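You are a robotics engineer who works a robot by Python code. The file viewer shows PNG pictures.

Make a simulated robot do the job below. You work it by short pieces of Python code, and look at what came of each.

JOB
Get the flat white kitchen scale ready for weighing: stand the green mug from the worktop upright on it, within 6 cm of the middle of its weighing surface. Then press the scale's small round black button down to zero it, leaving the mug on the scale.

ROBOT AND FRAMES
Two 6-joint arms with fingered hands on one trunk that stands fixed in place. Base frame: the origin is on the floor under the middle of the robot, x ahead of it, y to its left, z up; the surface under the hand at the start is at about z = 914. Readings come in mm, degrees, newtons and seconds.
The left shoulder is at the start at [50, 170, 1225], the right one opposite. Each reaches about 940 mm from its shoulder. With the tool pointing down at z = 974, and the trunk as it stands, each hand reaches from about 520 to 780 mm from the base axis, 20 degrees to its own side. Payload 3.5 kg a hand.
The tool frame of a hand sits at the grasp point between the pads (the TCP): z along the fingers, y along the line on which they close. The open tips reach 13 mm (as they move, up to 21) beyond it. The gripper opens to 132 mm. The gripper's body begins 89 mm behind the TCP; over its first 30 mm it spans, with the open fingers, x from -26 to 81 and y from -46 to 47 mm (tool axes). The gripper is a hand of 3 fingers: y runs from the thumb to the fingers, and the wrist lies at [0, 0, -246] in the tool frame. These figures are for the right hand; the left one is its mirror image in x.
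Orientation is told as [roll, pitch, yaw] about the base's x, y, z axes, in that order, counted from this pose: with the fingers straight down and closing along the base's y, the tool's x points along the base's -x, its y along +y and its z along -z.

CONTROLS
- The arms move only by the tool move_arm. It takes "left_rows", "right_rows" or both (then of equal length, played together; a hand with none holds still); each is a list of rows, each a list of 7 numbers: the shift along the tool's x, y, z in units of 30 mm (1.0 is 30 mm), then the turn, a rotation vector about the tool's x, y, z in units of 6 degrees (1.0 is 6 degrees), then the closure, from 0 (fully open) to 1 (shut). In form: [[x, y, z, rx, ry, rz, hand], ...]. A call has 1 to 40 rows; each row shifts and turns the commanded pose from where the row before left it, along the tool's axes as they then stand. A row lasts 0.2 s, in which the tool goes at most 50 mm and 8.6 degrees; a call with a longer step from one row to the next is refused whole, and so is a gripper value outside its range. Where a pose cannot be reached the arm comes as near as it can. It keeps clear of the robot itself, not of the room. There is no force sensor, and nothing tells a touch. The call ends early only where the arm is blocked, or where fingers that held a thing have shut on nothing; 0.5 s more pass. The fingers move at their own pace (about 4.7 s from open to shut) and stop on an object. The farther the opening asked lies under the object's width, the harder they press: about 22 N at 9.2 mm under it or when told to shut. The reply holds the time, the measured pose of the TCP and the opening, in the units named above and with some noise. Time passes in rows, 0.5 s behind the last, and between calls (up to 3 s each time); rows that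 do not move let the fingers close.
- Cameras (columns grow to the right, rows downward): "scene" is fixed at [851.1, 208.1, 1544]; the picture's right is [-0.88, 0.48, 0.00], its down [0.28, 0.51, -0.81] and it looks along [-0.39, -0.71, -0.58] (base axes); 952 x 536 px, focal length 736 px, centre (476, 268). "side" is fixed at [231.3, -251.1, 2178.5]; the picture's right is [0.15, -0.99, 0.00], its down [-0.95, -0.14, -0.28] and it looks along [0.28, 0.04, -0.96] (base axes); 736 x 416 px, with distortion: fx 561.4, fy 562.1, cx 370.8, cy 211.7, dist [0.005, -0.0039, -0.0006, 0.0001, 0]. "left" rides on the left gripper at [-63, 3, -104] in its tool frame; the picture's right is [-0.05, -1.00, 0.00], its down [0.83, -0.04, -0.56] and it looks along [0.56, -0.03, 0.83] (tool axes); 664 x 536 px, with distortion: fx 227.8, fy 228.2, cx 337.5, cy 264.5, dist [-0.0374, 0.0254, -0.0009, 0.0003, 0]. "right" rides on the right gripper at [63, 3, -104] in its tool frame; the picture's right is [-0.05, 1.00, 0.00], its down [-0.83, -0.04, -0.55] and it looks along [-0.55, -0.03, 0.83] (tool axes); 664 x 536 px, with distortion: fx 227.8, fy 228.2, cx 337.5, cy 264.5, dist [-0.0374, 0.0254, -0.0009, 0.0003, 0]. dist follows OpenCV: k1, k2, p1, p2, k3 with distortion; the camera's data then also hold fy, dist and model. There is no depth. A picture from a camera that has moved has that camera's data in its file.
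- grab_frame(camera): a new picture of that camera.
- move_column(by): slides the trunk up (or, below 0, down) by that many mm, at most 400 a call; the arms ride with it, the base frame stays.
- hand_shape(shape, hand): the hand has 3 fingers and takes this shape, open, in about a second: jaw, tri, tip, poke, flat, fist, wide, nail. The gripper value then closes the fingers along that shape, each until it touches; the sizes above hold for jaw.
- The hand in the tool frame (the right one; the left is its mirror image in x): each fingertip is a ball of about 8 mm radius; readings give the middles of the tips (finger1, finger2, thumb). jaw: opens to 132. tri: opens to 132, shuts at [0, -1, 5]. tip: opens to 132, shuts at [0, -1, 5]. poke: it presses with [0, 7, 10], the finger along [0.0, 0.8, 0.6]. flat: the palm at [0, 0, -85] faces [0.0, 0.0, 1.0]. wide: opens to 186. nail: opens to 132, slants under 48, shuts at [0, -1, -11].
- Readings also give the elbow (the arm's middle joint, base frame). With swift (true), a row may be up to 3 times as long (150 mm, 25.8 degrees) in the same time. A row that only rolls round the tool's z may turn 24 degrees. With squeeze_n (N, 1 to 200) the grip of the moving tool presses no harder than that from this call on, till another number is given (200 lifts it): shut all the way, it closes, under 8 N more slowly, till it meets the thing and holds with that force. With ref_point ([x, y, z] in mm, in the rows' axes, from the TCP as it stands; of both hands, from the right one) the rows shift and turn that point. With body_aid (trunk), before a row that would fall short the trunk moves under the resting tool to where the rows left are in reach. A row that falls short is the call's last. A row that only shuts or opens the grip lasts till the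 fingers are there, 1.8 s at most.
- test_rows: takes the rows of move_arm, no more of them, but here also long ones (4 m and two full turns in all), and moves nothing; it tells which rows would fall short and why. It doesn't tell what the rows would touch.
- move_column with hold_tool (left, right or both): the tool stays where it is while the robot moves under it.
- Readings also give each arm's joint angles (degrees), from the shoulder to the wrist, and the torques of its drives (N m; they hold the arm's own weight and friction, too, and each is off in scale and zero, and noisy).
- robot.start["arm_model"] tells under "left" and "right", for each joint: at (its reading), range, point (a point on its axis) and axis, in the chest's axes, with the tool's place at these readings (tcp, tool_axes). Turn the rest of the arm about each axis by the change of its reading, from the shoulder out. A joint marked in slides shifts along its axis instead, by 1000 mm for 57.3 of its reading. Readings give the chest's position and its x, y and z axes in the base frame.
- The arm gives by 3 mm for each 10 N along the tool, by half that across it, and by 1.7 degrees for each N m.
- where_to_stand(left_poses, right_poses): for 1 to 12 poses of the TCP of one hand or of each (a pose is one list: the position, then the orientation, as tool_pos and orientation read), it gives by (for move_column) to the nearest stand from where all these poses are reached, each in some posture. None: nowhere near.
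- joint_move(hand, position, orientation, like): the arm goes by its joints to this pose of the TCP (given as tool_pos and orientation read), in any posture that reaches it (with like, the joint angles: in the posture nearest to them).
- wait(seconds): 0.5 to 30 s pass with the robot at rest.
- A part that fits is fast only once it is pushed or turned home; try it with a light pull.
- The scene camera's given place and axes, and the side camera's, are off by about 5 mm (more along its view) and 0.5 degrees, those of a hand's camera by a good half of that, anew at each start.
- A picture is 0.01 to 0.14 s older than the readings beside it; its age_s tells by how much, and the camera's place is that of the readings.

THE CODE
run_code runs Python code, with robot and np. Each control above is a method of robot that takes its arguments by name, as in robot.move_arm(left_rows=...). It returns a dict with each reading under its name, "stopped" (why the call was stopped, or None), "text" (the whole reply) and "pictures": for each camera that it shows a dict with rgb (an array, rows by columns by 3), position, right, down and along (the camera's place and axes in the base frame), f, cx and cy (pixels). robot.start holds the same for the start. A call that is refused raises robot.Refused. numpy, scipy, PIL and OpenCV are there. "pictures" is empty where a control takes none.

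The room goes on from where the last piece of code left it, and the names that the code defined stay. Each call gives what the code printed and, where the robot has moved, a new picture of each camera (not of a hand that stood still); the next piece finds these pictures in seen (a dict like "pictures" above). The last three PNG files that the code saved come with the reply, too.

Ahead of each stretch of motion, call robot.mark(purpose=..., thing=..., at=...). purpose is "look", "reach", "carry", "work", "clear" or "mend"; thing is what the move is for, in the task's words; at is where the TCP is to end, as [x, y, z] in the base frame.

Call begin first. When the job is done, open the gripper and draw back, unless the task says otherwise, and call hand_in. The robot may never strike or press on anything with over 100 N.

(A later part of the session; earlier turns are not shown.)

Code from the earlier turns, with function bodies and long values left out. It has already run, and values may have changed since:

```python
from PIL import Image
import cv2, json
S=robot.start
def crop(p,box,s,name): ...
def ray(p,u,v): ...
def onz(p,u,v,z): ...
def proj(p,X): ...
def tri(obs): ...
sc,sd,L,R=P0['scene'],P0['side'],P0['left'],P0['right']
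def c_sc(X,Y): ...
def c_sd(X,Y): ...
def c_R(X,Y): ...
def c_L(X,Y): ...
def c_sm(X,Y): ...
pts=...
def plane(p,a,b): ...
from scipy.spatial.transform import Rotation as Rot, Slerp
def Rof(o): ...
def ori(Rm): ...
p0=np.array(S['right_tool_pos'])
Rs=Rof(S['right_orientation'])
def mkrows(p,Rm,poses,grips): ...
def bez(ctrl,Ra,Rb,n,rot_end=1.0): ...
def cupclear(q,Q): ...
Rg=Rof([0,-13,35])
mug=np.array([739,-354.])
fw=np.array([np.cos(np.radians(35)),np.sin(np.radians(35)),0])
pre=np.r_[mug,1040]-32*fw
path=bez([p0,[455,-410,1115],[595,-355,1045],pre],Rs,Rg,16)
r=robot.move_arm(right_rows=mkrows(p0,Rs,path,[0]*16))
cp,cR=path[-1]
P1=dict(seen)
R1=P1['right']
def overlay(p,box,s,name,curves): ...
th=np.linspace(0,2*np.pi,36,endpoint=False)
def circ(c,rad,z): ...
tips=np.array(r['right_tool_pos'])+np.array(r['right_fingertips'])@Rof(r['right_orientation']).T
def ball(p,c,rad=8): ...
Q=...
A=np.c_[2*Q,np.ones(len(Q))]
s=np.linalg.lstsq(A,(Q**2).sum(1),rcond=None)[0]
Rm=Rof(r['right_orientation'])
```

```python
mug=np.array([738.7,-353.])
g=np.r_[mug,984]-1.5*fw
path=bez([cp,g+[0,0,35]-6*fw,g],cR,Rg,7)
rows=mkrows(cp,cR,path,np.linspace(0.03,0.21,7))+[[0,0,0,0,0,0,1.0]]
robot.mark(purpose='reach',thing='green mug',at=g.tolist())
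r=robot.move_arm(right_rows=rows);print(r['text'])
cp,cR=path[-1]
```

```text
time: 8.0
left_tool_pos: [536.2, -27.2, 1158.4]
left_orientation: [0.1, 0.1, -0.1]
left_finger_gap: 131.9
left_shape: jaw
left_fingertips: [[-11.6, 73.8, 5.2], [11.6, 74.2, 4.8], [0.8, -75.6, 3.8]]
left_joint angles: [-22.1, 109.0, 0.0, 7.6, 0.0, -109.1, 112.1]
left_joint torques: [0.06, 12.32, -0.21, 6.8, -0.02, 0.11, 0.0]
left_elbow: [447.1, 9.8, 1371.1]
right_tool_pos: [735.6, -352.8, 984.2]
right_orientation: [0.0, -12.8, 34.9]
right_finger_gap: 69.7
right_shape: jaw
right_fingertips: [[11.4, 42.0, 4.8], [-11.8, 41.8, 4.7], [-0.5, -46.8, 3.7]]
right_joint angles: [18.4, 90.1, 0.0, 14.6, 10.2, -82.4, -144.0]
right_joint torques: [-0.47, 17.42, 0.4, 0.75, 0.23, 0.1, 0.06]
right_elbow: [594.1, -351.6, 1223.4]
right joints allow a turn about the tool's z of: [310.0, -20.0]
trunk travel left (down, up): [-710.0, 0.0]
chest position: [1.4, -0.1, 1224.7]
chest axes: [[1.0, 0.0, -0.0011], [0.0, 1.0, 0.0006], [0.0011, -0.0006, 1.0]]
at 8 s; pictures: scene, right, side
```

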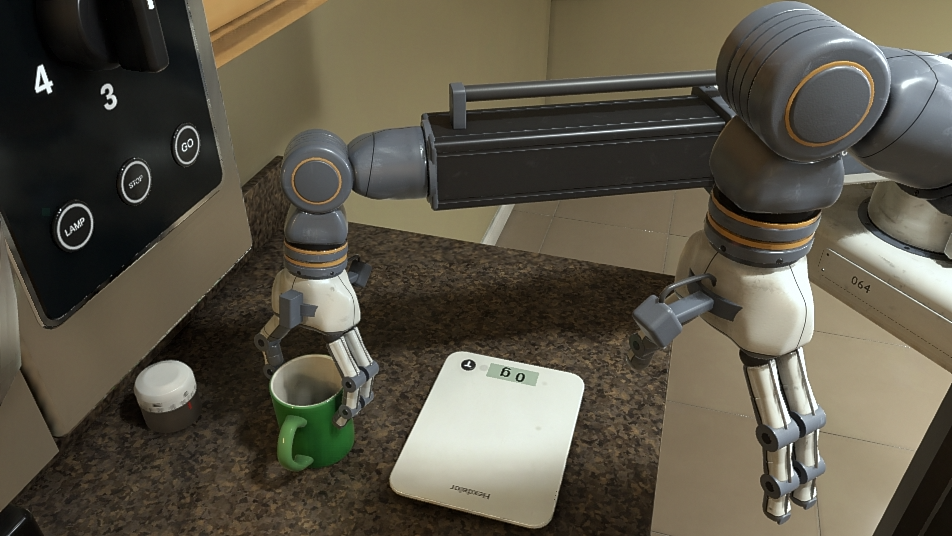

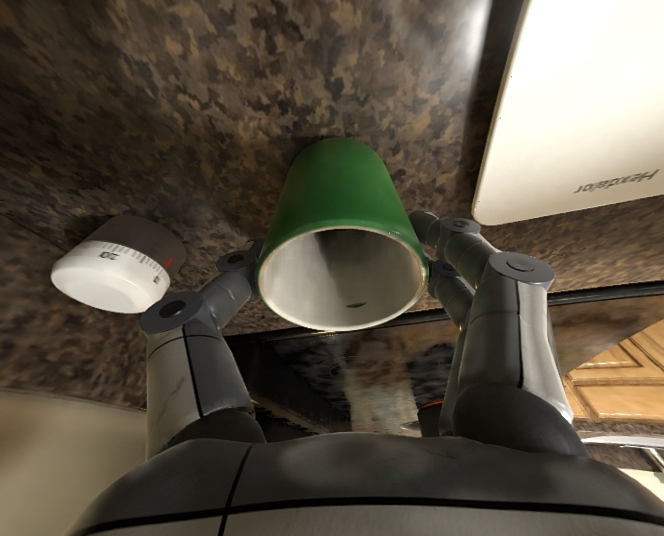

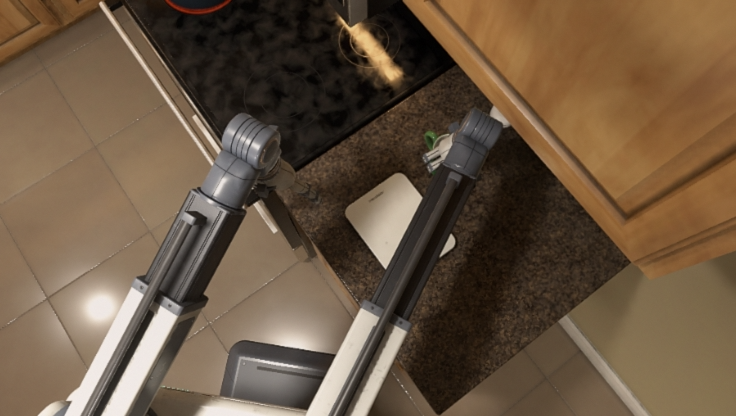

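```python
P2=dict(seen);r2=r
tgt=np.array([577,-257.])
pl=np.r_[tgt,984+17.5]-1.5*fw
ab=pl+[0,0,12]
path=bez([cp,cp+[0,0,75],ab+[0,0,45],ab],cR,Rg,14)
for q,Q in path: print(q.round(0),round(cupclear(q,Q)))
robot.mark(purpose='carry',thing='green mug',at=pl.tolist())
r=robot.move_arm(right_rows=mkrows(cp,cR,path,[1]*14));print(r['text'])
cp,cR=path[-1]
```

```text
[ 737. -354.  987.] 145
[ 736. -353.  995.] 137
[ 731. -350. 1007.] 125
[ 720. -344. 1020.] 112
[ 704. -334. 1031.] 101
[ 685. -323. 1039.] 95
[ 663. -310. 1043.] 98
[ 641. -297. 1044.] 109
[ 621. -285. 1043.] 126
[ 603. -274. 1039.] 144
[ 588. -265. 1032.] 160
[ 579. -260. 1024.] 173
[ 576. -258. 1016.] 181
[ 576. -258. 1014.] 183
time: 11.2
left_tool_pos: [536.1, -27.1, 1158.4]
left_orientation: [0.1, 0.1, -0.1]
left_finger_gap: 131.9
left_shape: jaw
left_fingertips: [[-11.6, 73.8, 5.2], [11.6, 74.2, 4.8], [0.8, -75.6, 3.8]]
left_joint angles: [-22.1, 109.0, 0.0, 7.6, 0.0, -109.1, 112.1]
left_joint torques: [0.1, 12.42, -0.17, 6.78, 0.01, 0.09, 0.01]
left_elbow: [447.1, 9.8, 1371.1]
right_tool_pos: [575.4, -257.2, 1013.4]
right_orientation: [-0.2, -12.8, 34.9]
right_finger_gap: 69.6
right_shape: jaw
right_fingertips: [[12.9, 41.9, 4.8], [-11.7, 41.4, 5.3], [-0.5, -46.8, 3.7]]
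right_joint angles: [13.8, 93.6, 0.0, 4.2, 9.5, -84.9, -138.9]
right_joint torques: [0.28, 13.26, -0.18, 1.76, 0.29, 0.25, 0.03]
right_elbow: [429.6, -265.3, 1250.0]
right joints allow a turn about the tool's z of: [310.0, -30.0]
trunk travel left (down, up): [-710.0, 0.0]
chest position: [1.3, 0.1, 1224.7]
chest axes: [[1.0, 0.0, -0.0011], [0.0, 1.0, 0.0004], [0.0011, -0.0004, 1.0]]
at 11 s; pictures: scene, right, side
```

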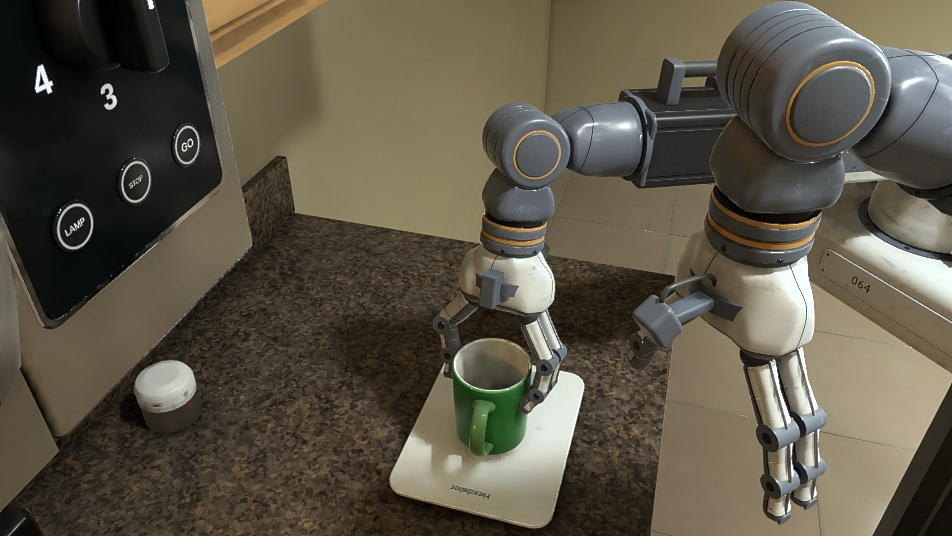

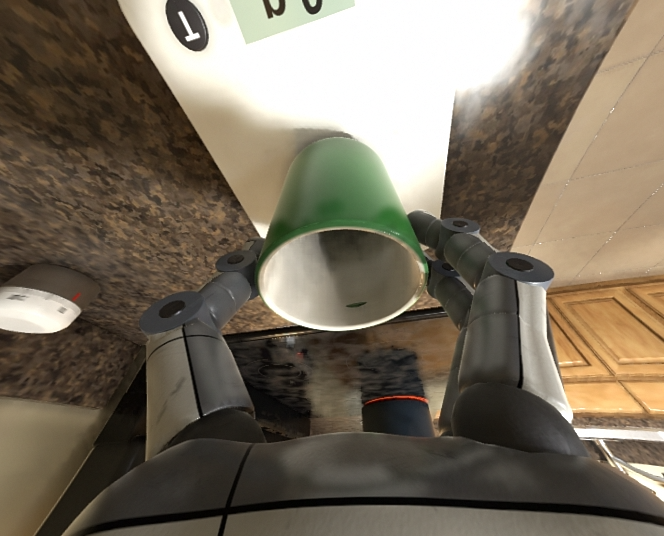

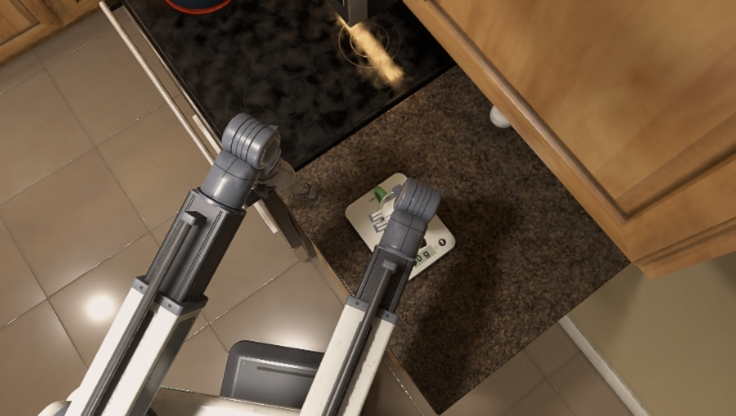

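```python
P3=dict(seen);r3=r
path=bez([cp,cp-[0,0,13.5]],cR,Rg,4)
robot.mark(purpose='carry',thing='green mug',at=path[-1][0].tolist())
r=robot.move_arm(right_rows=mkrows(cp,cR,path,[1]*4));print(r['text'])
cp,cR=path[-1]
```

```text
time: 12.1
left_tool_pos: [535.9, -27.1, 1158.5]
left_orientation: [0.1, 0.1, -0.1]
left_finger_gap: 131.9
left_shape: jaw
left_fingertips: [[-11.6, 73.8, 5.2], [11.6, 74.2, 4.8], [0.8, -75.6, 3.8]]
left_joint angles: [-22.1, 109.0, 0.0, 7.6, 0.0, -109.1, 112.1]
left_joint torques: [-0.01, 12.14, -0.19, 6.72, -0.01, 0.14, 0.0]
left_elbow: [449.9, 7.4, 1372.2]
right_tool_pos: [575.1, -257.2, 1002.2]
right_orientation: [-0.2, -12.8, 34.9]
right_finger_gap: 69.5
right_shape: jaw
right_fingertips: [[12.9, 41.9, 4.8], [-11.7, 41.4, 5.3], [-0.5, -46.8, 3.7]]
right_joint angles: [13.8, 92.2, 0.0, 4.2, 9.5, -83.5, -139.1]
right_joint torques: [-0.07, 11.01, 0.1, 0.58, 0.4, 0.03, 0.0]
right_elbow: [431.5, -261.9, 1240.3]
right joints allow a turn about the tool's z of: [310.0, -30.0]
trunk travel left (down, up): [-710.0, 0.0]
chest position: [1.1, 0.0, 1224.8]
chest axes: [[1.0, 0.0, -0.0009], [0.0, 1.0, 0.0004], [0.0009, -0.0004, 1.0]]
at 12 s; pictures: scene, right, side
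```

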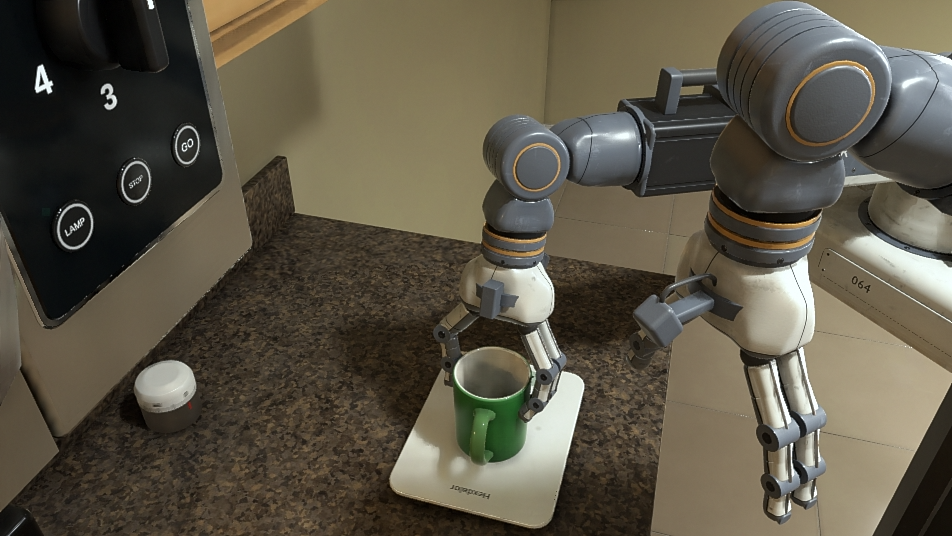

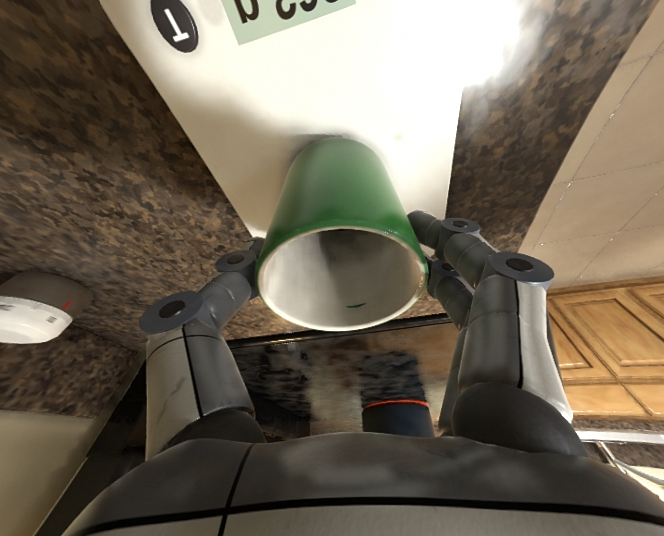

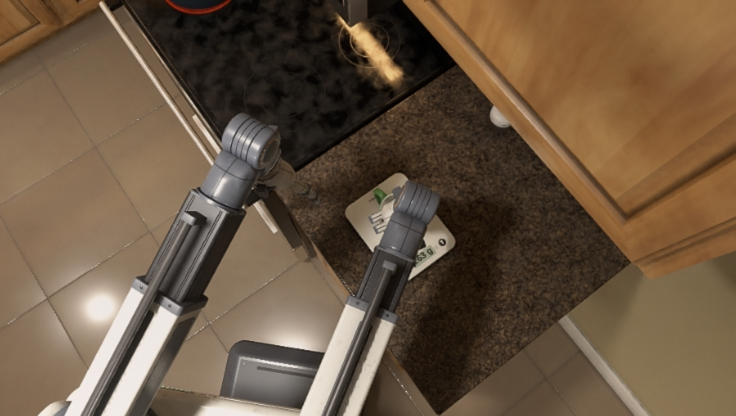

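```python
P4=dict(seen);r4=r
up=np.array([548,-358,1050.])
path=bez([cp,cp+[0,0,62],cp+[-8,-20,62],up],cR,Rg,9)
for q,Q in path: print(q.round(0))
robot.mark(purpose='clear',thing='green mug',at=up.tolist())
r=robot.move_arm(right_rows=[[0,0,0,0,0,0,0.15]]+mkrows(cp,cR,path,[0.15]*9));print(r['text'])
cp,cR=path[-1]
if r['stopped'] is None:
    robot.mark(purpose='reach',thing="scale's small round black button",at=[546,-368,946])
    r=robot.hand_shape(shape='poke',hand='right');print(r['text'])
```

```text
[ 576. -258. 1004.]
[ 576. -259. 1017.]
[ 574. -262. 1036.]
[ 570. -277. 1052.]
[ 563. -301. 1056.]
[ 557. -323. 1055.]
[ 552. -342. 1052.]
[ 549. -354. 1051.]
[ 548. -358. 1050.]
time: 15.7
left_tool_pos: [535.9, -27.2, 1158.5]
left_orientation: [0.1, 0.1, -0.1]
left_finger_gap: 131.9
left_shape: jaw
left_fingertips: [[-11.6, 73.8, 5.2], [11.6, 74.2, 4.8], [0.8, -75.6, 3.8]]
left_joint angles: [-22.1, 109.0, 0.0, 7.6, 0.0, -109.1, 112.1]
left_joint torques: [0.02, 12.41, -0.09, 6.9, -0.02, 0.11, 0.0]
left_elbow: [445.1, 9.4, 1375.9]
right_tool_pos: [547.6, -358.6, 1052.5]
right_orientation: [0.1, -13.0, 35.0]
right_finger_gap: 111.0
right_shape: jaw
right_fingertips: [[12.1, 63.9, 4.9], [-11.9, 64.0, 6.3], [-0.7, -65.1, 3.9]]
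right_joint angles: [26.0, 97.8, 0.0, 4.9, 11.3, -91.4, -150.1]
right_joint torques: [-0.74, 12.93, 0.11, 2.23, 0.03, 0.04, 0.08]
right_elbow: [408.7, -345.6, 1279.0]
right joints allow a turn about the tool's z of: [320.0, -20.0]
trunk travel left (down, up): [-710.0, 0.0]
chest position: [1.1, -0.1, 1224.8]
chest axes: [[1.0, 0.0, -0.0009], [0.0, 1.0, 0.0005], [0.0009, -0.0005, 1.0]]
time: 17.3
left_tool_pos: [535.8, -27.1, 1158.5]
left_orientation: [0.1, 0.1, 0.0]
left_finger_gap: 131.9
left_shape: jaw
left_fingertips: [[-11.6, 73.8, 5.2], [11.6, 74.2, 4.8], [0.8, -75.6, 3.8]]
left_joint angles: [-22.1, 109.0, 0.0, 7.6, 0.0, -109.1, 112.1]
left_joint torques: [0.12, 12.24, -0.12, 6.63, 0.0, 0.12, 0.0]
left_elbow: [445.1, 9.4, 1375.9]
right_tool_pos: [547.6, -358.5, 1052.2]
right_orientation: [0.0, -13.0, 35.0]
right_finger_gap: 0.0
right_shape: poke
right_fingertips: [[12.3, 16.5, -18.7], [-12.3, 16.1, -19.0], [-0.1, 25.9, -16.0]]
right_joint angles: [25.9, 97.8, 0.0, 4.9, 11.3, -91.3, -150.0]
right_joint torques: [-0.02, 11.83, -0.15, 3.0, 0.2, 0.0, 0.11]
right_elbow: [410.0, -343.1, 1277.9]
trunk travel left (down, up): [-710.0, 0.0]
chest position: [1.0, 0.0, 1224.8]
chest axes: [[1.0, 0.0, -0.0009], [0.0, 1.0, 0.0005], [0.0009, -0.0005, 1.0]]
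at 17 s; pictures: scene, right, side
```

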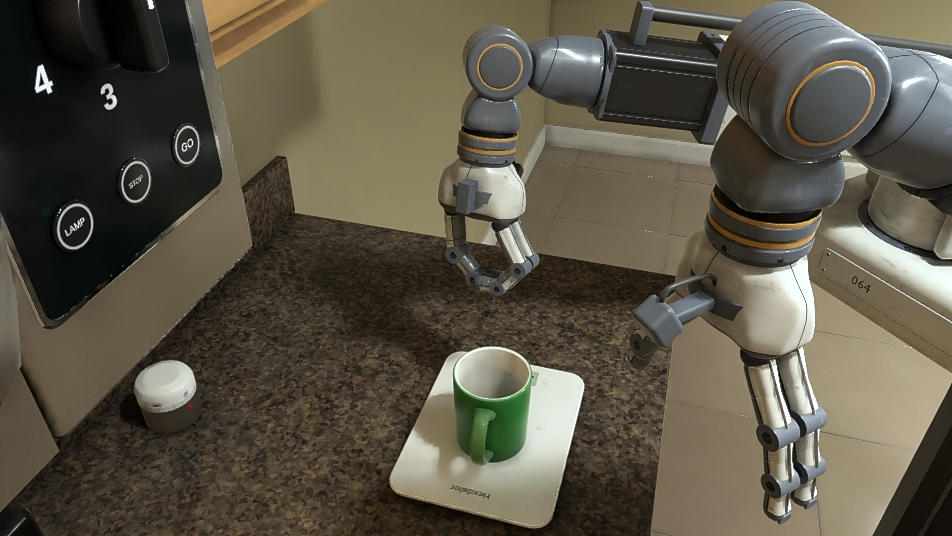

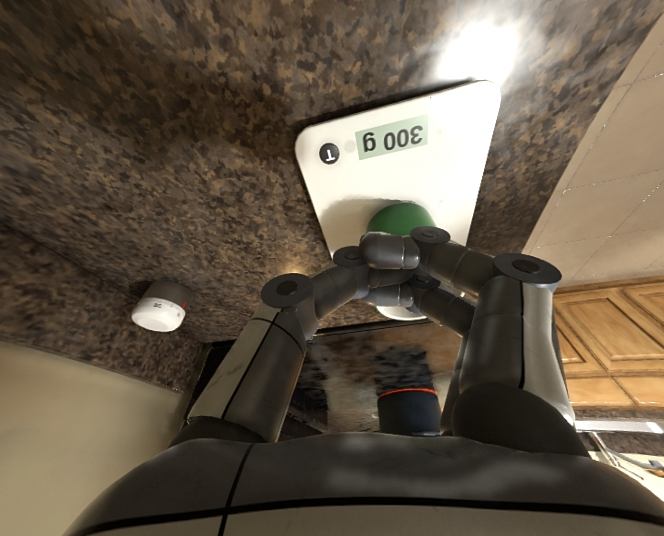

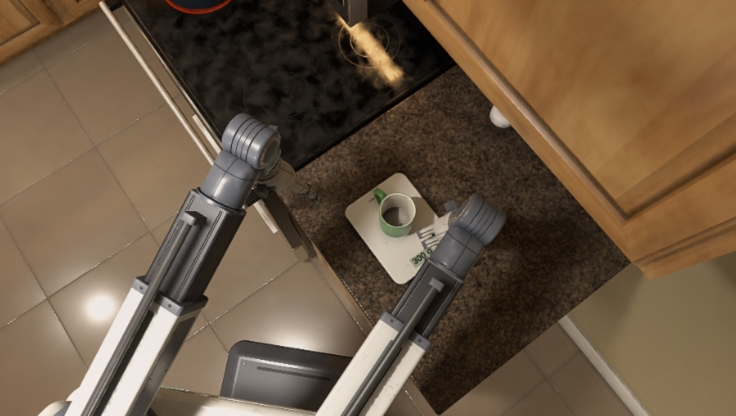

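```python
P5=dict(seen);r5=r
q=robot.grab_frame(camera='scene');print(q['text'])
crop(q['pictures']['scene'],(420,190,560,320),7,'a.png')
q2=robot.grab_frame(camera='right');print(q2['right_fingertips'])
crop(q2['pictures']['right'],(240,100,580,380),3,'b.png')
```

```text
taken
Traceback (most recent call last):
  File "code13", line 5, in <module>
    q2=robot.grab_frame(camera='right');print(q2['right_fingertips'])
                                              ~~^^^^^^^^^^^^^^^^^^^^
KeyError: 'right_fingertips'
at 17 s; pictures: a.png
```

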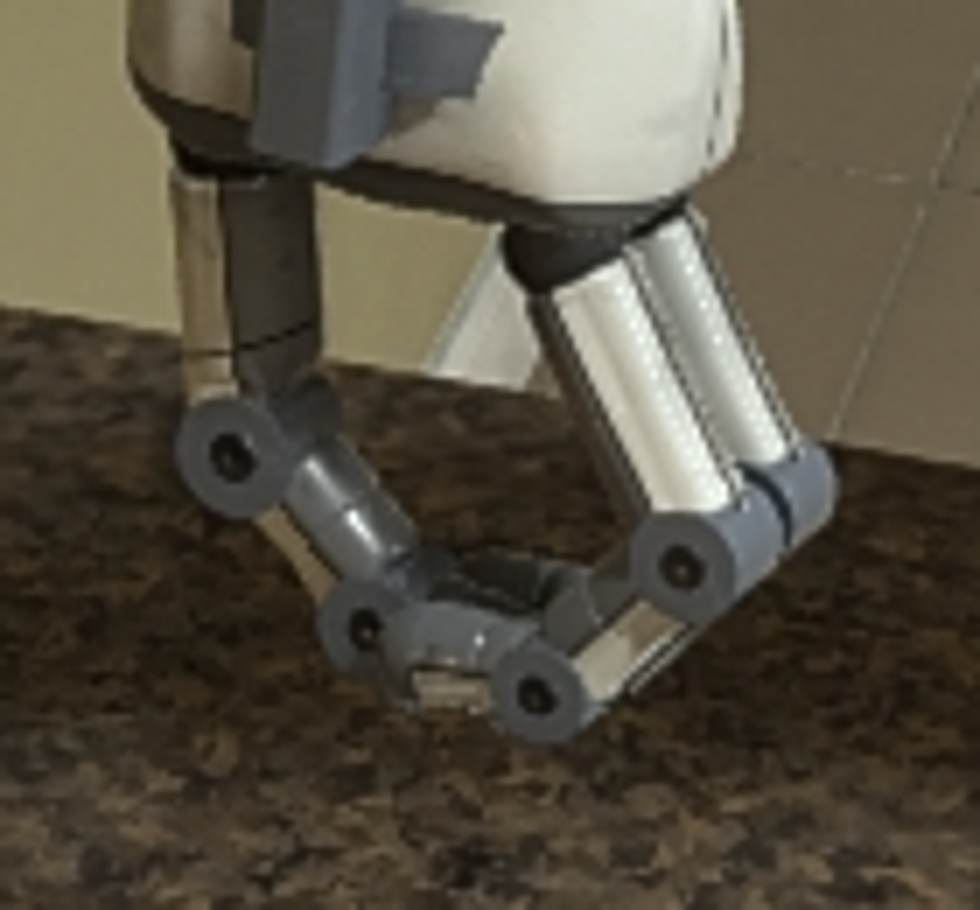

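```python
def corr(p,rr):
    p=dict(p);Rm=Rof(rr['right_orientation'])
    p['position']=np.array(p['position'])+Rm@np.array([0.7,-3.8,0.5]);return p
def blob(p,box):
    im=np.array(p['rgb'])[box[1]:box[3],box[0]:box[2]].astype(np.uint8)
    m=(cv2.cvtColor(im,cv2.COLOR_RGB2GRAY)<150).astype(np.uint8)
    cs,_=cv2.findContours(m,cv2.RETR_EXTERNAL,cv2.CHAIN_APPROX_NONE)
    c=max(cs,key=cv2.contourArea);e=cv2.fitEllipse(cv2.convexHull(c));return e[0][0]+box[0],e[0][1]+box[1],e[1]
b5=blob(P5['right'],(314,138,345,170));b3=blob(P3['right'],(160,0,215,58));print(b5,b3)
o5=(corr(P5['right'],r5),*b5[:2]);o3=(corr(P3['right'],r3),*b3[:2]);o0=(corr(R,S),)+c_R(350,301)[1:]
print(tri([o5,o3,o0]),tri([o5,o3,o0,c_sc(393,139),c_sd(561,661)]))
for z in (931,933,935): print(onz(*o5,z),onz(*o3,z))
crop(P5['right'],(240,100,580,380),3,'b.png')
crop(P4['right'],(130,0,250,80),7,'a.png')
```

```text
(328.7107353210449, 153.18704319000244, (19.748476028442383, 21.401187896728516)) (186.60861587524414, 23.021684646606445, (33.32533264160156, 62.002750396728516))
(array([ 545. , -370.1,  927.8]), [1.2, 0.9, 1.7]) (array([ 545.5, -369.6,  928.3]), [0.4, 1.0, 2.5, 1.8, 2.9])
[ 544.95704954 -369.90617487  931.        ] [ 544.82084947 -369.67732774  931.        ]
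[ 544.2933327  -370.25922887  933.        ] [ 544.34387749 -368.92392818  933.        ]
[ 543.62961586 -370.61228287  935.        ] [ 543.8669055  -368.17052863  935.        ]
at 17 s; pictures: b.png, a.png
```

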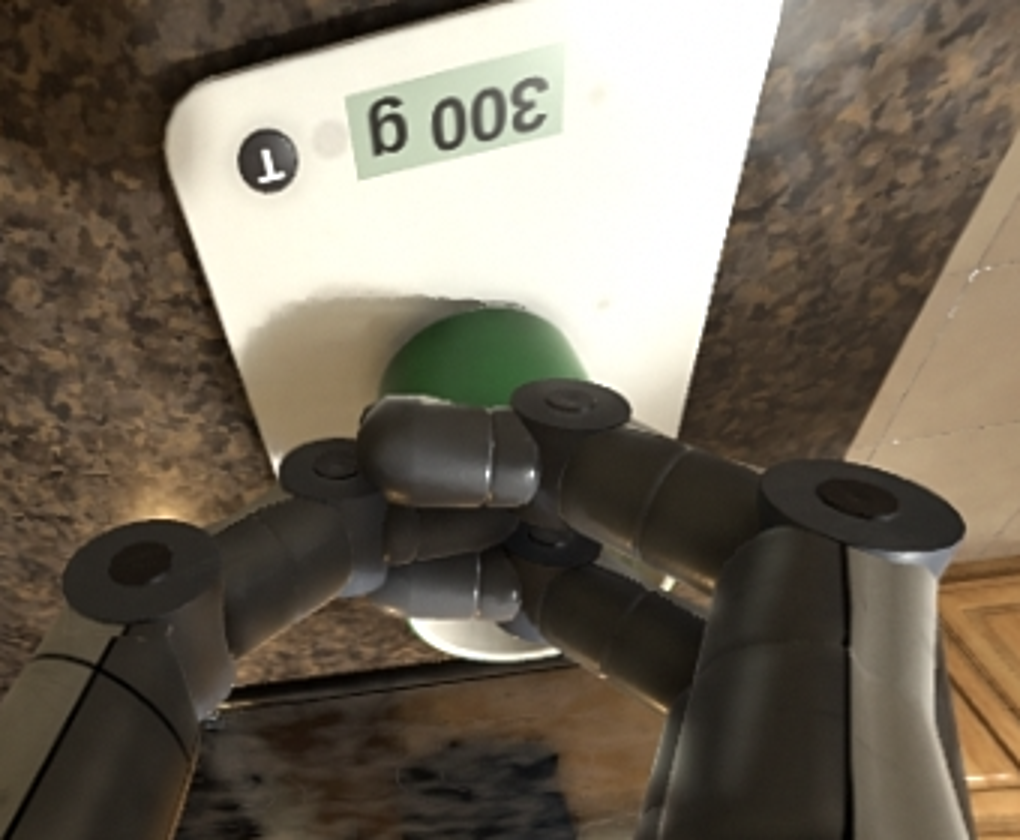

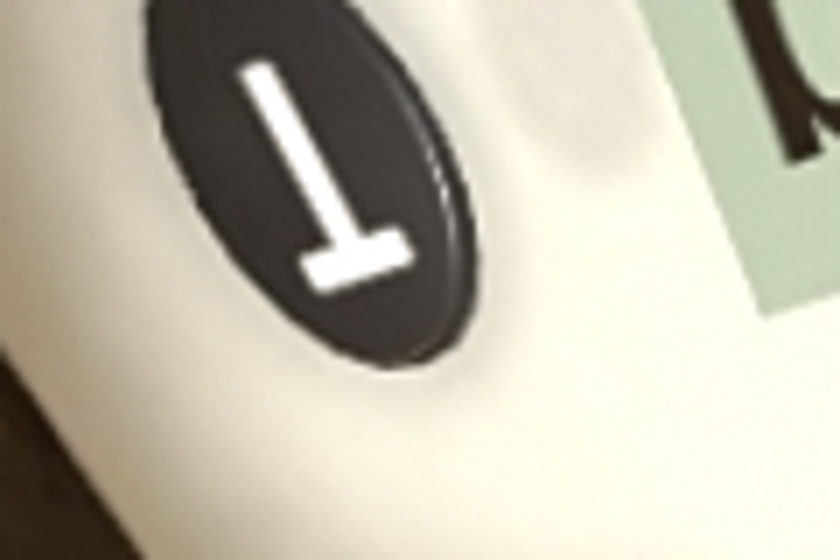

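```python
path=bez([cp,[544.5,-369.5,988]],cR,Rg,6)
robot.mark(purpose='reach',thing="scale's small round black button",at=[544.5,-369.5,946])
r=robot.move_arm(right_rows=mkrows(cp,cR,path,[0]*6));print(r['text'])
cp,cR=path[-1]
```

```text
time: 19.0
left_tool_pos: [535.9, -27.1, 1158.5]
left_orientation: [0.1, 0.1, -0.1]
left_finger_gap: 131.9
left_shape: jaw
left_fingertips: [[-11.6, 73.8, 5.2], [11.6, 74.2, 4.8], [0.8, -75.6, 3.8]]
left_joint angles: [-22.1, 109.0, 0.0, 7.6, 0.0, -109.1, 112.1]
left_joint torques: [0.05, 12.41, -0.15, 7.11, -0.02, 0.1, 0.01]
left_elbow: [445.1, 9.4, 1375.9]
right_tool_pos: [543.2, -369.2, 989.7]
right_orientation: [0.1, -13.0, 35.0]
right_finger_gap: 0.0
right_shape: poke
right_fingertips: [[12.5, 18.3, -21.7], [-11.6, 18.5, -21.6], [0.2, 26.9, -20.7]]
right_joint angles: [27.3, 90.7, 0.0, 4.7, 11.5, -84.6, -152.7]
right_joint torques: [0.19, 12.09, 0.14, 0.11, 0.13, 0.05, 0.05]
right_elbow: [409.3, -353.8, 1231.0]
right joints allow a turn about the tool's z of: [320.0, -20.0]
trunk travel left (down, up): [-710.0, 0.0]
chest position: [1.0, 0.0, 1224.8]
chest axes: [[1.0, 0.0, -0.0009], [0.0, 1.0, 0.0005], [0.0009, -0.0005, 1.0]]
at 19 s; pictures: scene, right, side
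```

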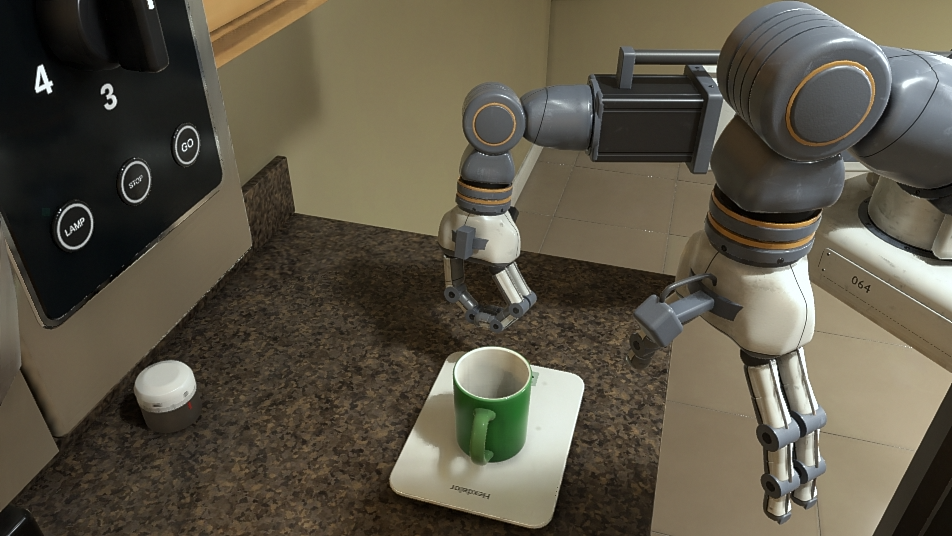

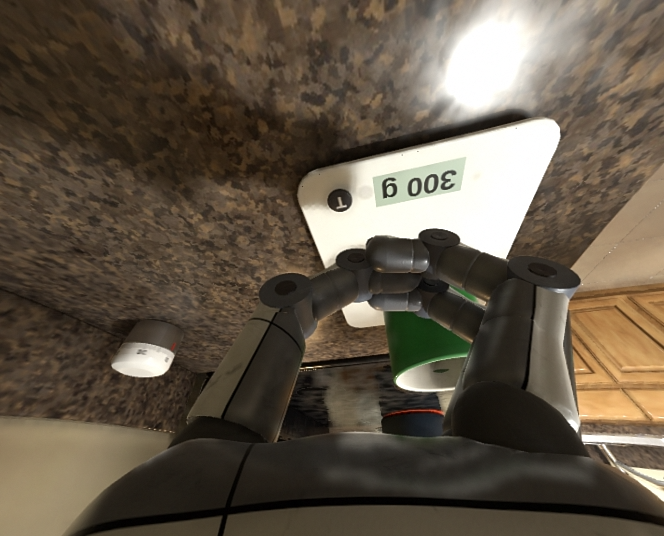

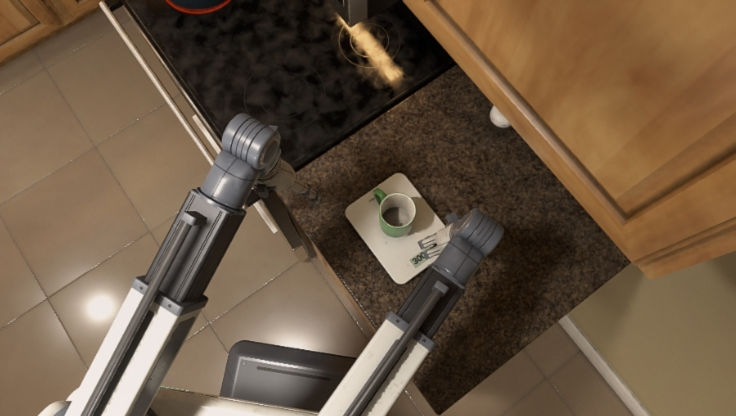

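```python
P6=dict(seen);r6=r
path=bez([cp,[545,-369.5,968]],cR,Rg,5)
r=robot.move_arm(right_rows=mkrows(cp,cR,path,[1]*5));print(r['text'])
cp,cR=path[-1]
```

```text
time: 20.5
left_tool_pos: [535.9, -27.2, 1158.5]
left_orientation: [0.1, 0.1, -0.1]
left_finger_gap: 131.9
left_shape: jaw
left_fingertips: [[-11.6, 73.8, 5.2], [11.6, 74.2, 4.8], [0.8, -75.6, 3.8]]
left_joint angles: [-22.1, 109.0, 0.0, 7.6, 0.0, -109.1, 112.1]
left_joint torques: [0.0, 12.23, -0.12, 7.09, -0.02, 0.09, 0.01]
left_elbow: [445.1, 9.4, 1375.9]
right_tool_pos: [544.4, -369.6, 969.4]
right_orientation: [0.0, -13.0, 35.0]
right_finger_gap: 0.0
right_shape: poke
right_fingertips: [[12.3, 19.8, -22.9], [-11.6, 18.5, -21.6], [0.4, 27.8, -20.7]]
right_joint angles: [27.1, 88.3, 0.0, 4.7, 11.5, -82.2, -153.1]
right_joint torques: [-0.31, 12.14, 0.24, -1.09, 0.1, 0.0, 0.1]
right_elbow: [409.7, -355.3, 1211.1]
right joints allow a turn about the tool's z of: [320.0, -20.0]
trunk travel left (down, up): [-710.0, 0.0]
chest position: [1.1, -0.1, 1224.8]
chest axes: [[1.0, 0.0, -0.0009], [0.0, 1.0, 0.0005], [0.0009, -0.0005, 1.0]]
at 21 s; pictures: scene, right, side
```

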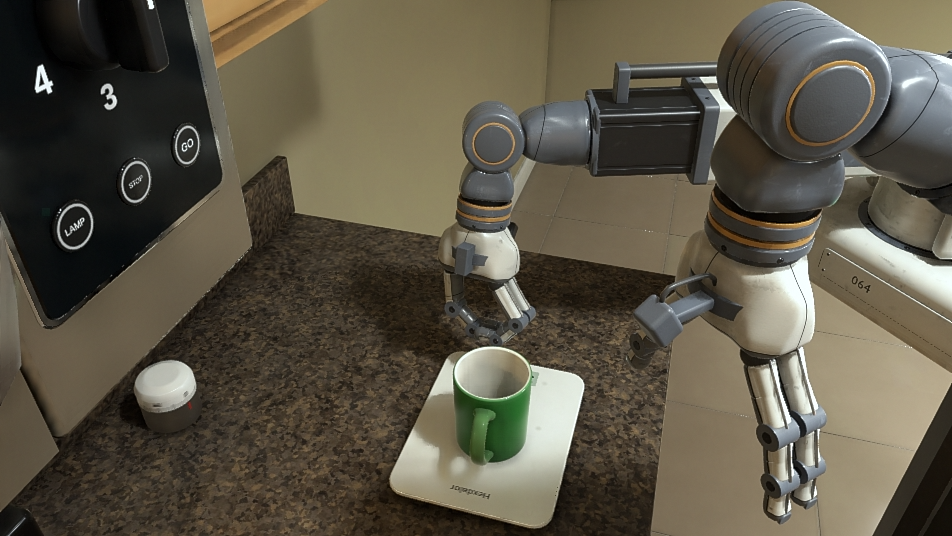

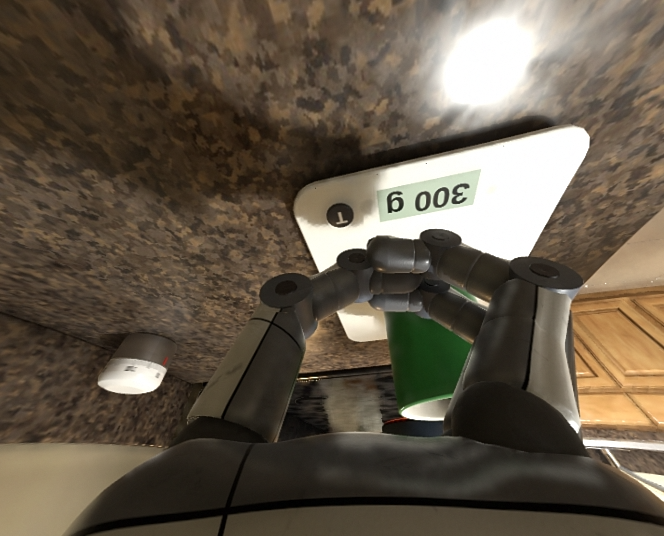

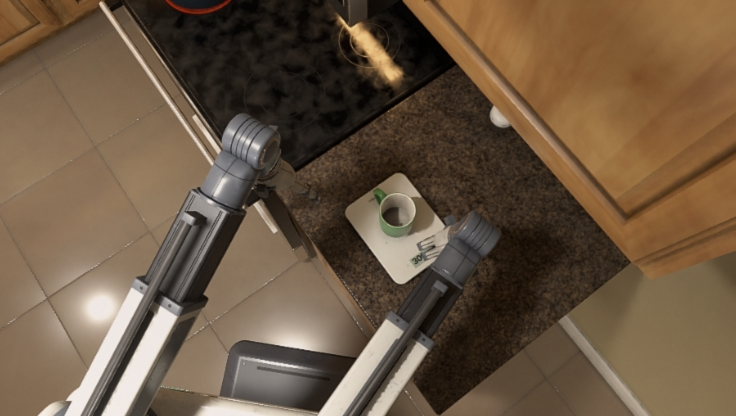

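```python
P7=dict(seen);r7=r
b6=blob(P6['right'],(320,183,358,218));b7=blob(P7['right'],(320,197,360,233))
o6=(corr(P6['right'],r6),*b6[:2]);o7=(corr(P7['right'],r7),*b7[:2])
print(tri([o7,o6,o5,o3,o0]),onz(*o7,933),onz(*o6,933))
Rp=Rg@Rot.from_euler('x',-17,degrees=True).as_matrix()
print(Rp.round(2),ori(Rp))
thumb=np.array([0.2,-75.7,4.0])
btn=np.array([545,-369.5,933.5])
hover=btn+[0,0,9+14]-Rp@thumb
print('tcp',hover,'wrist',hover-246*Rp[:,2],'now',cp-246*cR[:,2])
path=bez([cp,hover],cR,Rp,6)
hp=np.array([[-23,82,5],[-23,70,-50],[-28,46,-89],[-28,0,-89],[-28,-46,-89],[-55,0,-105],[0,-75.7,4]])
for q_,Q in [(cp,cR)]+path:
    W=q_+hp@Q.T;print((np.linalg.norm(W[:,:2]-[578,-257],axis=1)-40).round(0),W[:,2].round(0))
print(robot.test_rows(right_rows=mkrows(cp,cR,path+[(hover-[0,0,20],Rp)],[0]*7))['text'])
```

```text
(array([ 545.4, -370.9,  925.4]), [1.1, 1.7, 2.3, 1.1, 1.7]) [ 540.90368189 -374.76292428  933.        ] [ 540.68982809 -374.66176642  933.        ]
[[-0.8  -0.6   0.01]
 [-0.56  0.75  0.36]
 [-0.22  0.28 -0.93]] [ 17. -13.  35.]
tcp [ 499.52470832 -314.39517816  981.83745165] wrist [ 497.42881008 -403.66504902 1211.0589545 ] now [ 499.66979746 -401.24054953 1207.69503594]
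[ 29.  40.  49.  72. 106.  56. 134.] [ 968. 1022. 1061. 1061. 1061. 1083.  964.]
[ 30.  41.  48.  70. 104.  54. 130.] [ 971. 1024. 1063. 1062. 1061. 1084.  964.]
[ 36.  44.  48.  66.  97.  49. 119.] [ 978. 1030. 1068. 1064. 1061. 1086.  962.]
[ 46.  49.  49.  61.  89.  43. 104.] [ 987. 1038. 1074. 1067. 1060. 1088.  960.]
[58. 55. 50. 56. 80. 38. 90.] [ 996. 1046. 1079. 1069. 1059. 1091.  958.]
[67. 61. 53. 54. 74. 35. 80.] [1003. 1052. 1083. 1071. 1058. 1092.  957.]
[71. 63. 53. 53. 72. 34. 77.] [1006. 1054. 1084. 1071. 1058. 1092.  957.]
every row is in reach
right fingertips at the last pose, as now bent (base frame): [[477.0, -314.0, 987.0], [496.0, -301.0, 991.0], [481.0, -300.0, 990.0]]
at 21 s; pictures: scene, side
```

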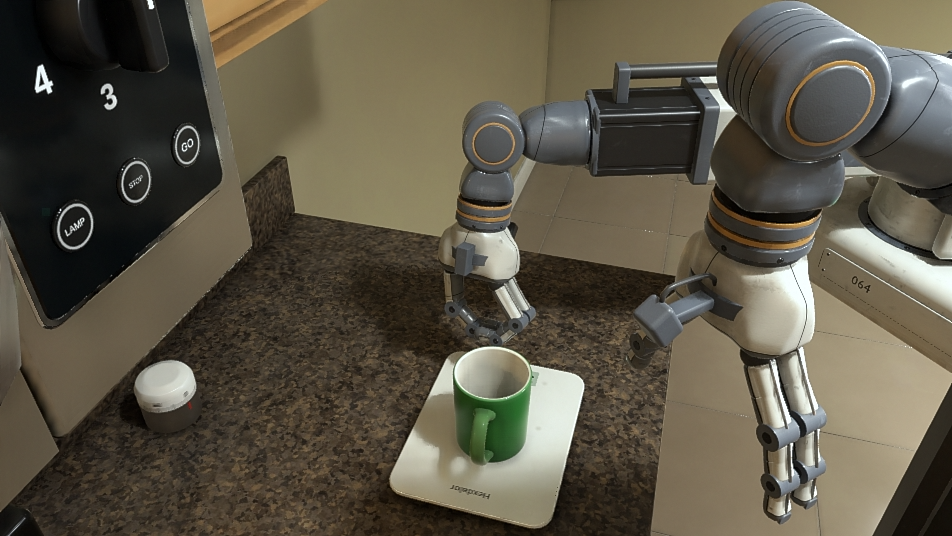

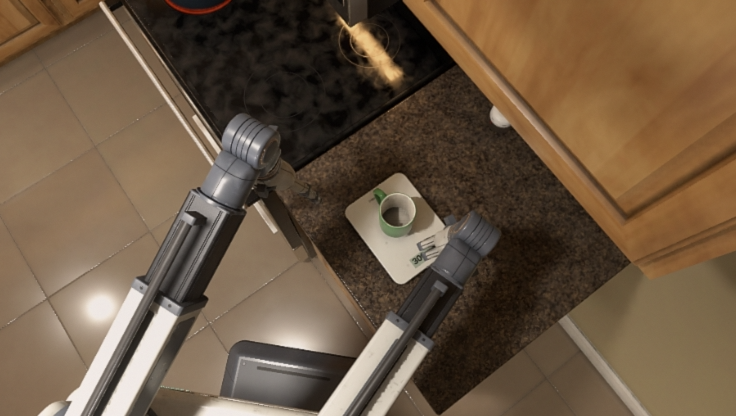

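```python
from scipy.optimize import least_squares
def dispc(p,guess):
    im=np.array(p['rgb']).astype(float);gch=im[...,0]
    guess=np.array(guess,float);lines=[]
    from scipy.ndimage import map_coordinates
    c=guess.mean(0)
    for i in range(4):
        a,b=guess[i],guess[(i+1)%4];d=(b-a)/np.linalg.norm(b-a);n=np.array([-d[1],d[0]])
        if n@(a-c)<0:n=-n
        E=[]
        for t in np.linspace(.12,.88,15):
            ss=np.linspace(-2.5,3,23);Q=a+(b-a)*t+np.outer(ss,n)
            v=map_coordinates(gch,[Q[:,1],Q[:,0]],order=1);gd=np.clip(np.diff(v),0,None)**2
            E.append(a+(b-a)*t+n*((ss[:-1]+.125)@gd/gd.sum()))
        E=np.array(E);m=E.mean(0);nn=np.linalg.svd(E-m)[2][1];lines.append((nn,nn@m))
    return np.array([np.linalg.solve([lines[i-1][0],lines[i][0]],[lines[i-1][1],lines[i][1]]) for i in range(4)])
D5=dispc(P5['right'],[(355,132),(359,160),(427,143),(428,114)])
D6=dispc(P6['right'],[(372,177),(376,207),(459,191),(466,157)])
D7=dispc(P7['right'],[(377,190),(380,222),(472,205),(481,169)])
print(D5,D6,D7)
names=['button','d1','d2','d3','d4','spot']
X0=np.array([tri(pts[k])[0] for k in names])
obs=[]
for i,k in enumerate(names):
    for p,u,v in pts[k]:
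        cam=0 if p is sc else 1 if p is sd else 2 if p is R else 3
        obs.append((cam,p,i,u,v))
for P,b,D in [(P5,b5,D5),(P6,b6,D6),(P7,b7,D7)]:
    obs.append((2,P['right'],0,b[0],b[1]))
    for j in range(4): obs.append((2,P['right'],j+1,*D[j]))
obs.append((2,P3['right'],2,246,44));obs.append((2,P4['right'],2,130+763/7-.5,316/7-.5))
def adj(p,e):
    B=np.array([p['right'],p['down'],p['along']]).T;p=dict(p)
    p['position']=np.array(p['position'])+B@e[:3];B=B@Rot.from_rotvec(e[3:],degrees=True).as_matrix()
    p['right'],p['down'],p['along']=B.T;return p
tipobs=proj(R1,tips)+np.array([[6.8,0.5],[6.0,0.3],[6.8,1.5]])
tipsc=proj(P1['scene'],tips)+np.array([[-0.6,1.2],[-0.8,1.2],[-1.2,0]])
def res(x):
    E=x[:24].reshape(4,6);X=x[24:].reshape(-1,3);o=[]
    for cam,p,i,u,v in obs: o+=list((proj(adj(p,E[cam]),X[i])[0]-[u,v])/0.7)
    o+=list(((proj(adj(R1,E[2]),tips)-tipobs)/1.2).ravel())
    o+=list(((proj(adj(sc,E[0]),tips)-tipsc)/1.2).ravel())
    for c_,k in enumerate([1,1,.6,.6]): o+=list(E[c_]/(k*np.array([4,4,7,.4,.4,.4])))
    return np.array(o)
s=least_squares(res,np.r_[np.zeros(24),X0.ravel()]);E=s.x[:24].reshape(4,6);X=s.x[24:].reshape(-1,3)
print(E.round(2),X.round(1),np.sqrt((s.fun**2).mean()))
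```

```text
[[354.23650226 132.12051239]
 [359.04083356 160.31152342]
 [427.01028019 142.44032859]
 [427.85466569 112.87604948]] [[371.91154679 176.8274216 ]
 [375.93729763 206.90275216]
 [460.04147455 189.83225133]
 [465.90695415 156.02117627]] [[375.96030616 190.39873378]
 [379.60969475 221.67123539]
 [472.67712412 203.94816282]
 [480.57743283 168.56480626]]
[[ 0.11 -2.43 -1.15 -0.18  0.1   0.15]
 [ 0.34  0.11 -0.88 -0.03  0.1  -0.01]
 [-3.66 -0.94 -1.   -0.32 -0.01 -0.05]
 [-1.4   0.02  4.29 -0.06 -0.17 -0.1 ]] [[ 545.3 -371.2  926.4]
 [ 519.6 -359.4  928.7]
 [ 536.  -342.6  929.1]
 [ 493.5 -300.4  928.8]
 [ 477.  -317.   928.6]
 [ 525.4 -244.2  928.1]] 1.0453966515619895
at 21 s; pictures: none, as the robot has not moved
```

```python
print(b6,b7)
def blob2(p,c,rad):
    from scipy.ndimage import map_coordinates
    gr=np.array(p['rgb']).astype(float).mean(2);Ep=[]
    for a in th:
        ss=np.linspace(rad*.72,rad*1.35,40);d=np.array([np.cos(a),np.sin(a)]);Q=np.array(c)+np.outer(ss,d)
        v=map_coordinates(gr,[Q[:,1],Q[:,0]],order=1);gd=np.clip(np.diff(v),0,None)**2
        Ep.append(np.array(c)+d*(((ss[:-1]+ss[1:])/2)@gd/gd.sum()))
    e=cv2.fitEllipse(np.array(Ep,np.float32));return e[0][0],e[0][1],e[1]
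nb=[blob2(P5['right'],(329,153),10.5),blob2(P6['right'],(339,200),12.5),blob2(P7['right'],(340,215),13.5)];print(nb)
for P,b in zip([P5,P6,P7],nb):
    obs=[o for o in obs if not (o[1] is P['right'] and o[2]==0)]+[(2,P['right'],0,b[0],b[1])]
s=least_squares(res,np.r_[np.zeros(24),X0.ravel()]);E=s.x[:24].reshape(4,6);X=s.x[24:].reshape(-1,3)
print(E.round(2),X.round(1),np.sqrt((s.fun**2).mean()))
```

```text
(334.9223642349243, 193.7271556854248, (34.36111068725586, 37.72882080078125)) (337.92528915405273, 208.77520179748535, (36.336830139160156, 51.32780075073242))
[(328.8333435058594, 153.12535095214844, (20.148611068725586, 21.45525550842285)), (339.31884765625, 199.90325927734375, (23.109115600585938, 24.96170997619629)), (339.62811279296875, 214.8983154296875, (24.49715805053711, 27.551485061645508))]
[[-0.06 -1.84 -0.88 -0.13  0.11  0.15]
 [ 0.4   0.11 -0.45 -0.02  0.08 -0.1 ]
 [-4.04 -1.31 -0.94 -0.47  0.11 -0.05]
 [-1.82  0.19  3.53 -0.04 -0.15 -0.08]] [[ 545.9 -369.1  929.7]
 [ 519.7 -359.4  929. ]
 [ 536.3 -342.4  929.2]
 [ 493.6 -300.4  929. ]
 [ 477.1 -317.1  928.8]
 [ 525.7 -244.   928.8]] 0.8964892593591408
at 21 s; pictures: none, as the robot has not moved
```

```python
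btn=np.array([545.8,-369.2,931.])
hover=btn+[0.5,0,9+12]-Rp@thumb
robot.mark(purpose='mend',thing="scale's small round black button",at=cp.tolist())
r=robot.hand_shape(shape='jaw',hand='right');print(r['right_fingertips'],r['stopped'])
if r['right_finger_gap']>110:
    path=bez([cp,(cp+hover)/2+[0,0,5],hover],cR,Rp,6)
    robot.mark(purpose='reach',thing="scale's small round black button",at=hover.tolist())
    r=robot.move_arm(right_rows=mkrows(cp,cR,path,[0]*6));print(r['text'])
    cp,cR=path[-1]
def thumbpos(r): return np.array(r['right_tool_pos'])+Rof(r['right_orientation'])@np.array(r['right_fingertips'][2])
print(thumbpos(r))
```

```text
[[11.9, 78.5, 4.9], [-11.8, 79.0, 4.3], [0.0, -71.3, 7.6]] None
time: 23.2
left_tool_pos: [535.8, -27.2, 1158.5]
left_orientation: [0.1, 0.1, -0.1]
left_finger_gap: 131.9
left_shape: jaw
left_fingertips: [[-11.6, 73.8, 5.2], [11.6, 74.2, 4.8], [0.8, -75.6, 3.8]]
left_joint angles: [-22.1, 109.0, 0.0, 7.6, 0.0, -109.1, 112.1]
left_joint torques: [0.06, 12.2, -0.2, 6.96, -0.01, 0.09, 0.02]
left_elbow: [445.1, 9.4, 1375.9]
right_tool_pos: [498.2, -312.9, 979.4]
right_orientation: [17.1, -13.1, 35.0]
right_finger_gap: 132.4
right_shape: jaw
right_fingertips: [[11.8, 74.4, 5.6], [-12.1, 73.0, 5.7], [0.2, -74.9, 5.0]]
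right_joint angles: [27.6, 88.3, 0.0, 4.8, 19.3, -97.6, -153.6]
right_joint torques: [-0.53, 11.55, -0.32, -0.48, 0.34, -0.19, 0.06]
right_elbow: [405.7, -354.9, 1215.8]
right joints allow a turn about the tool's z of: [320.0, -10.0]
trunk travel left (down, up): [-710.0, 0.0]
chest position: [1.0, -0.1, 1224.8]
chest axes: [[1.0, 0.0, -0.0008], [0.0, 1.0, 0.0005], [0.0008, -0.0005, 1.0]]
[ 543.23508287 -366.96521676  953.24959566]
at 23 s; pictures: scene, right, side
```

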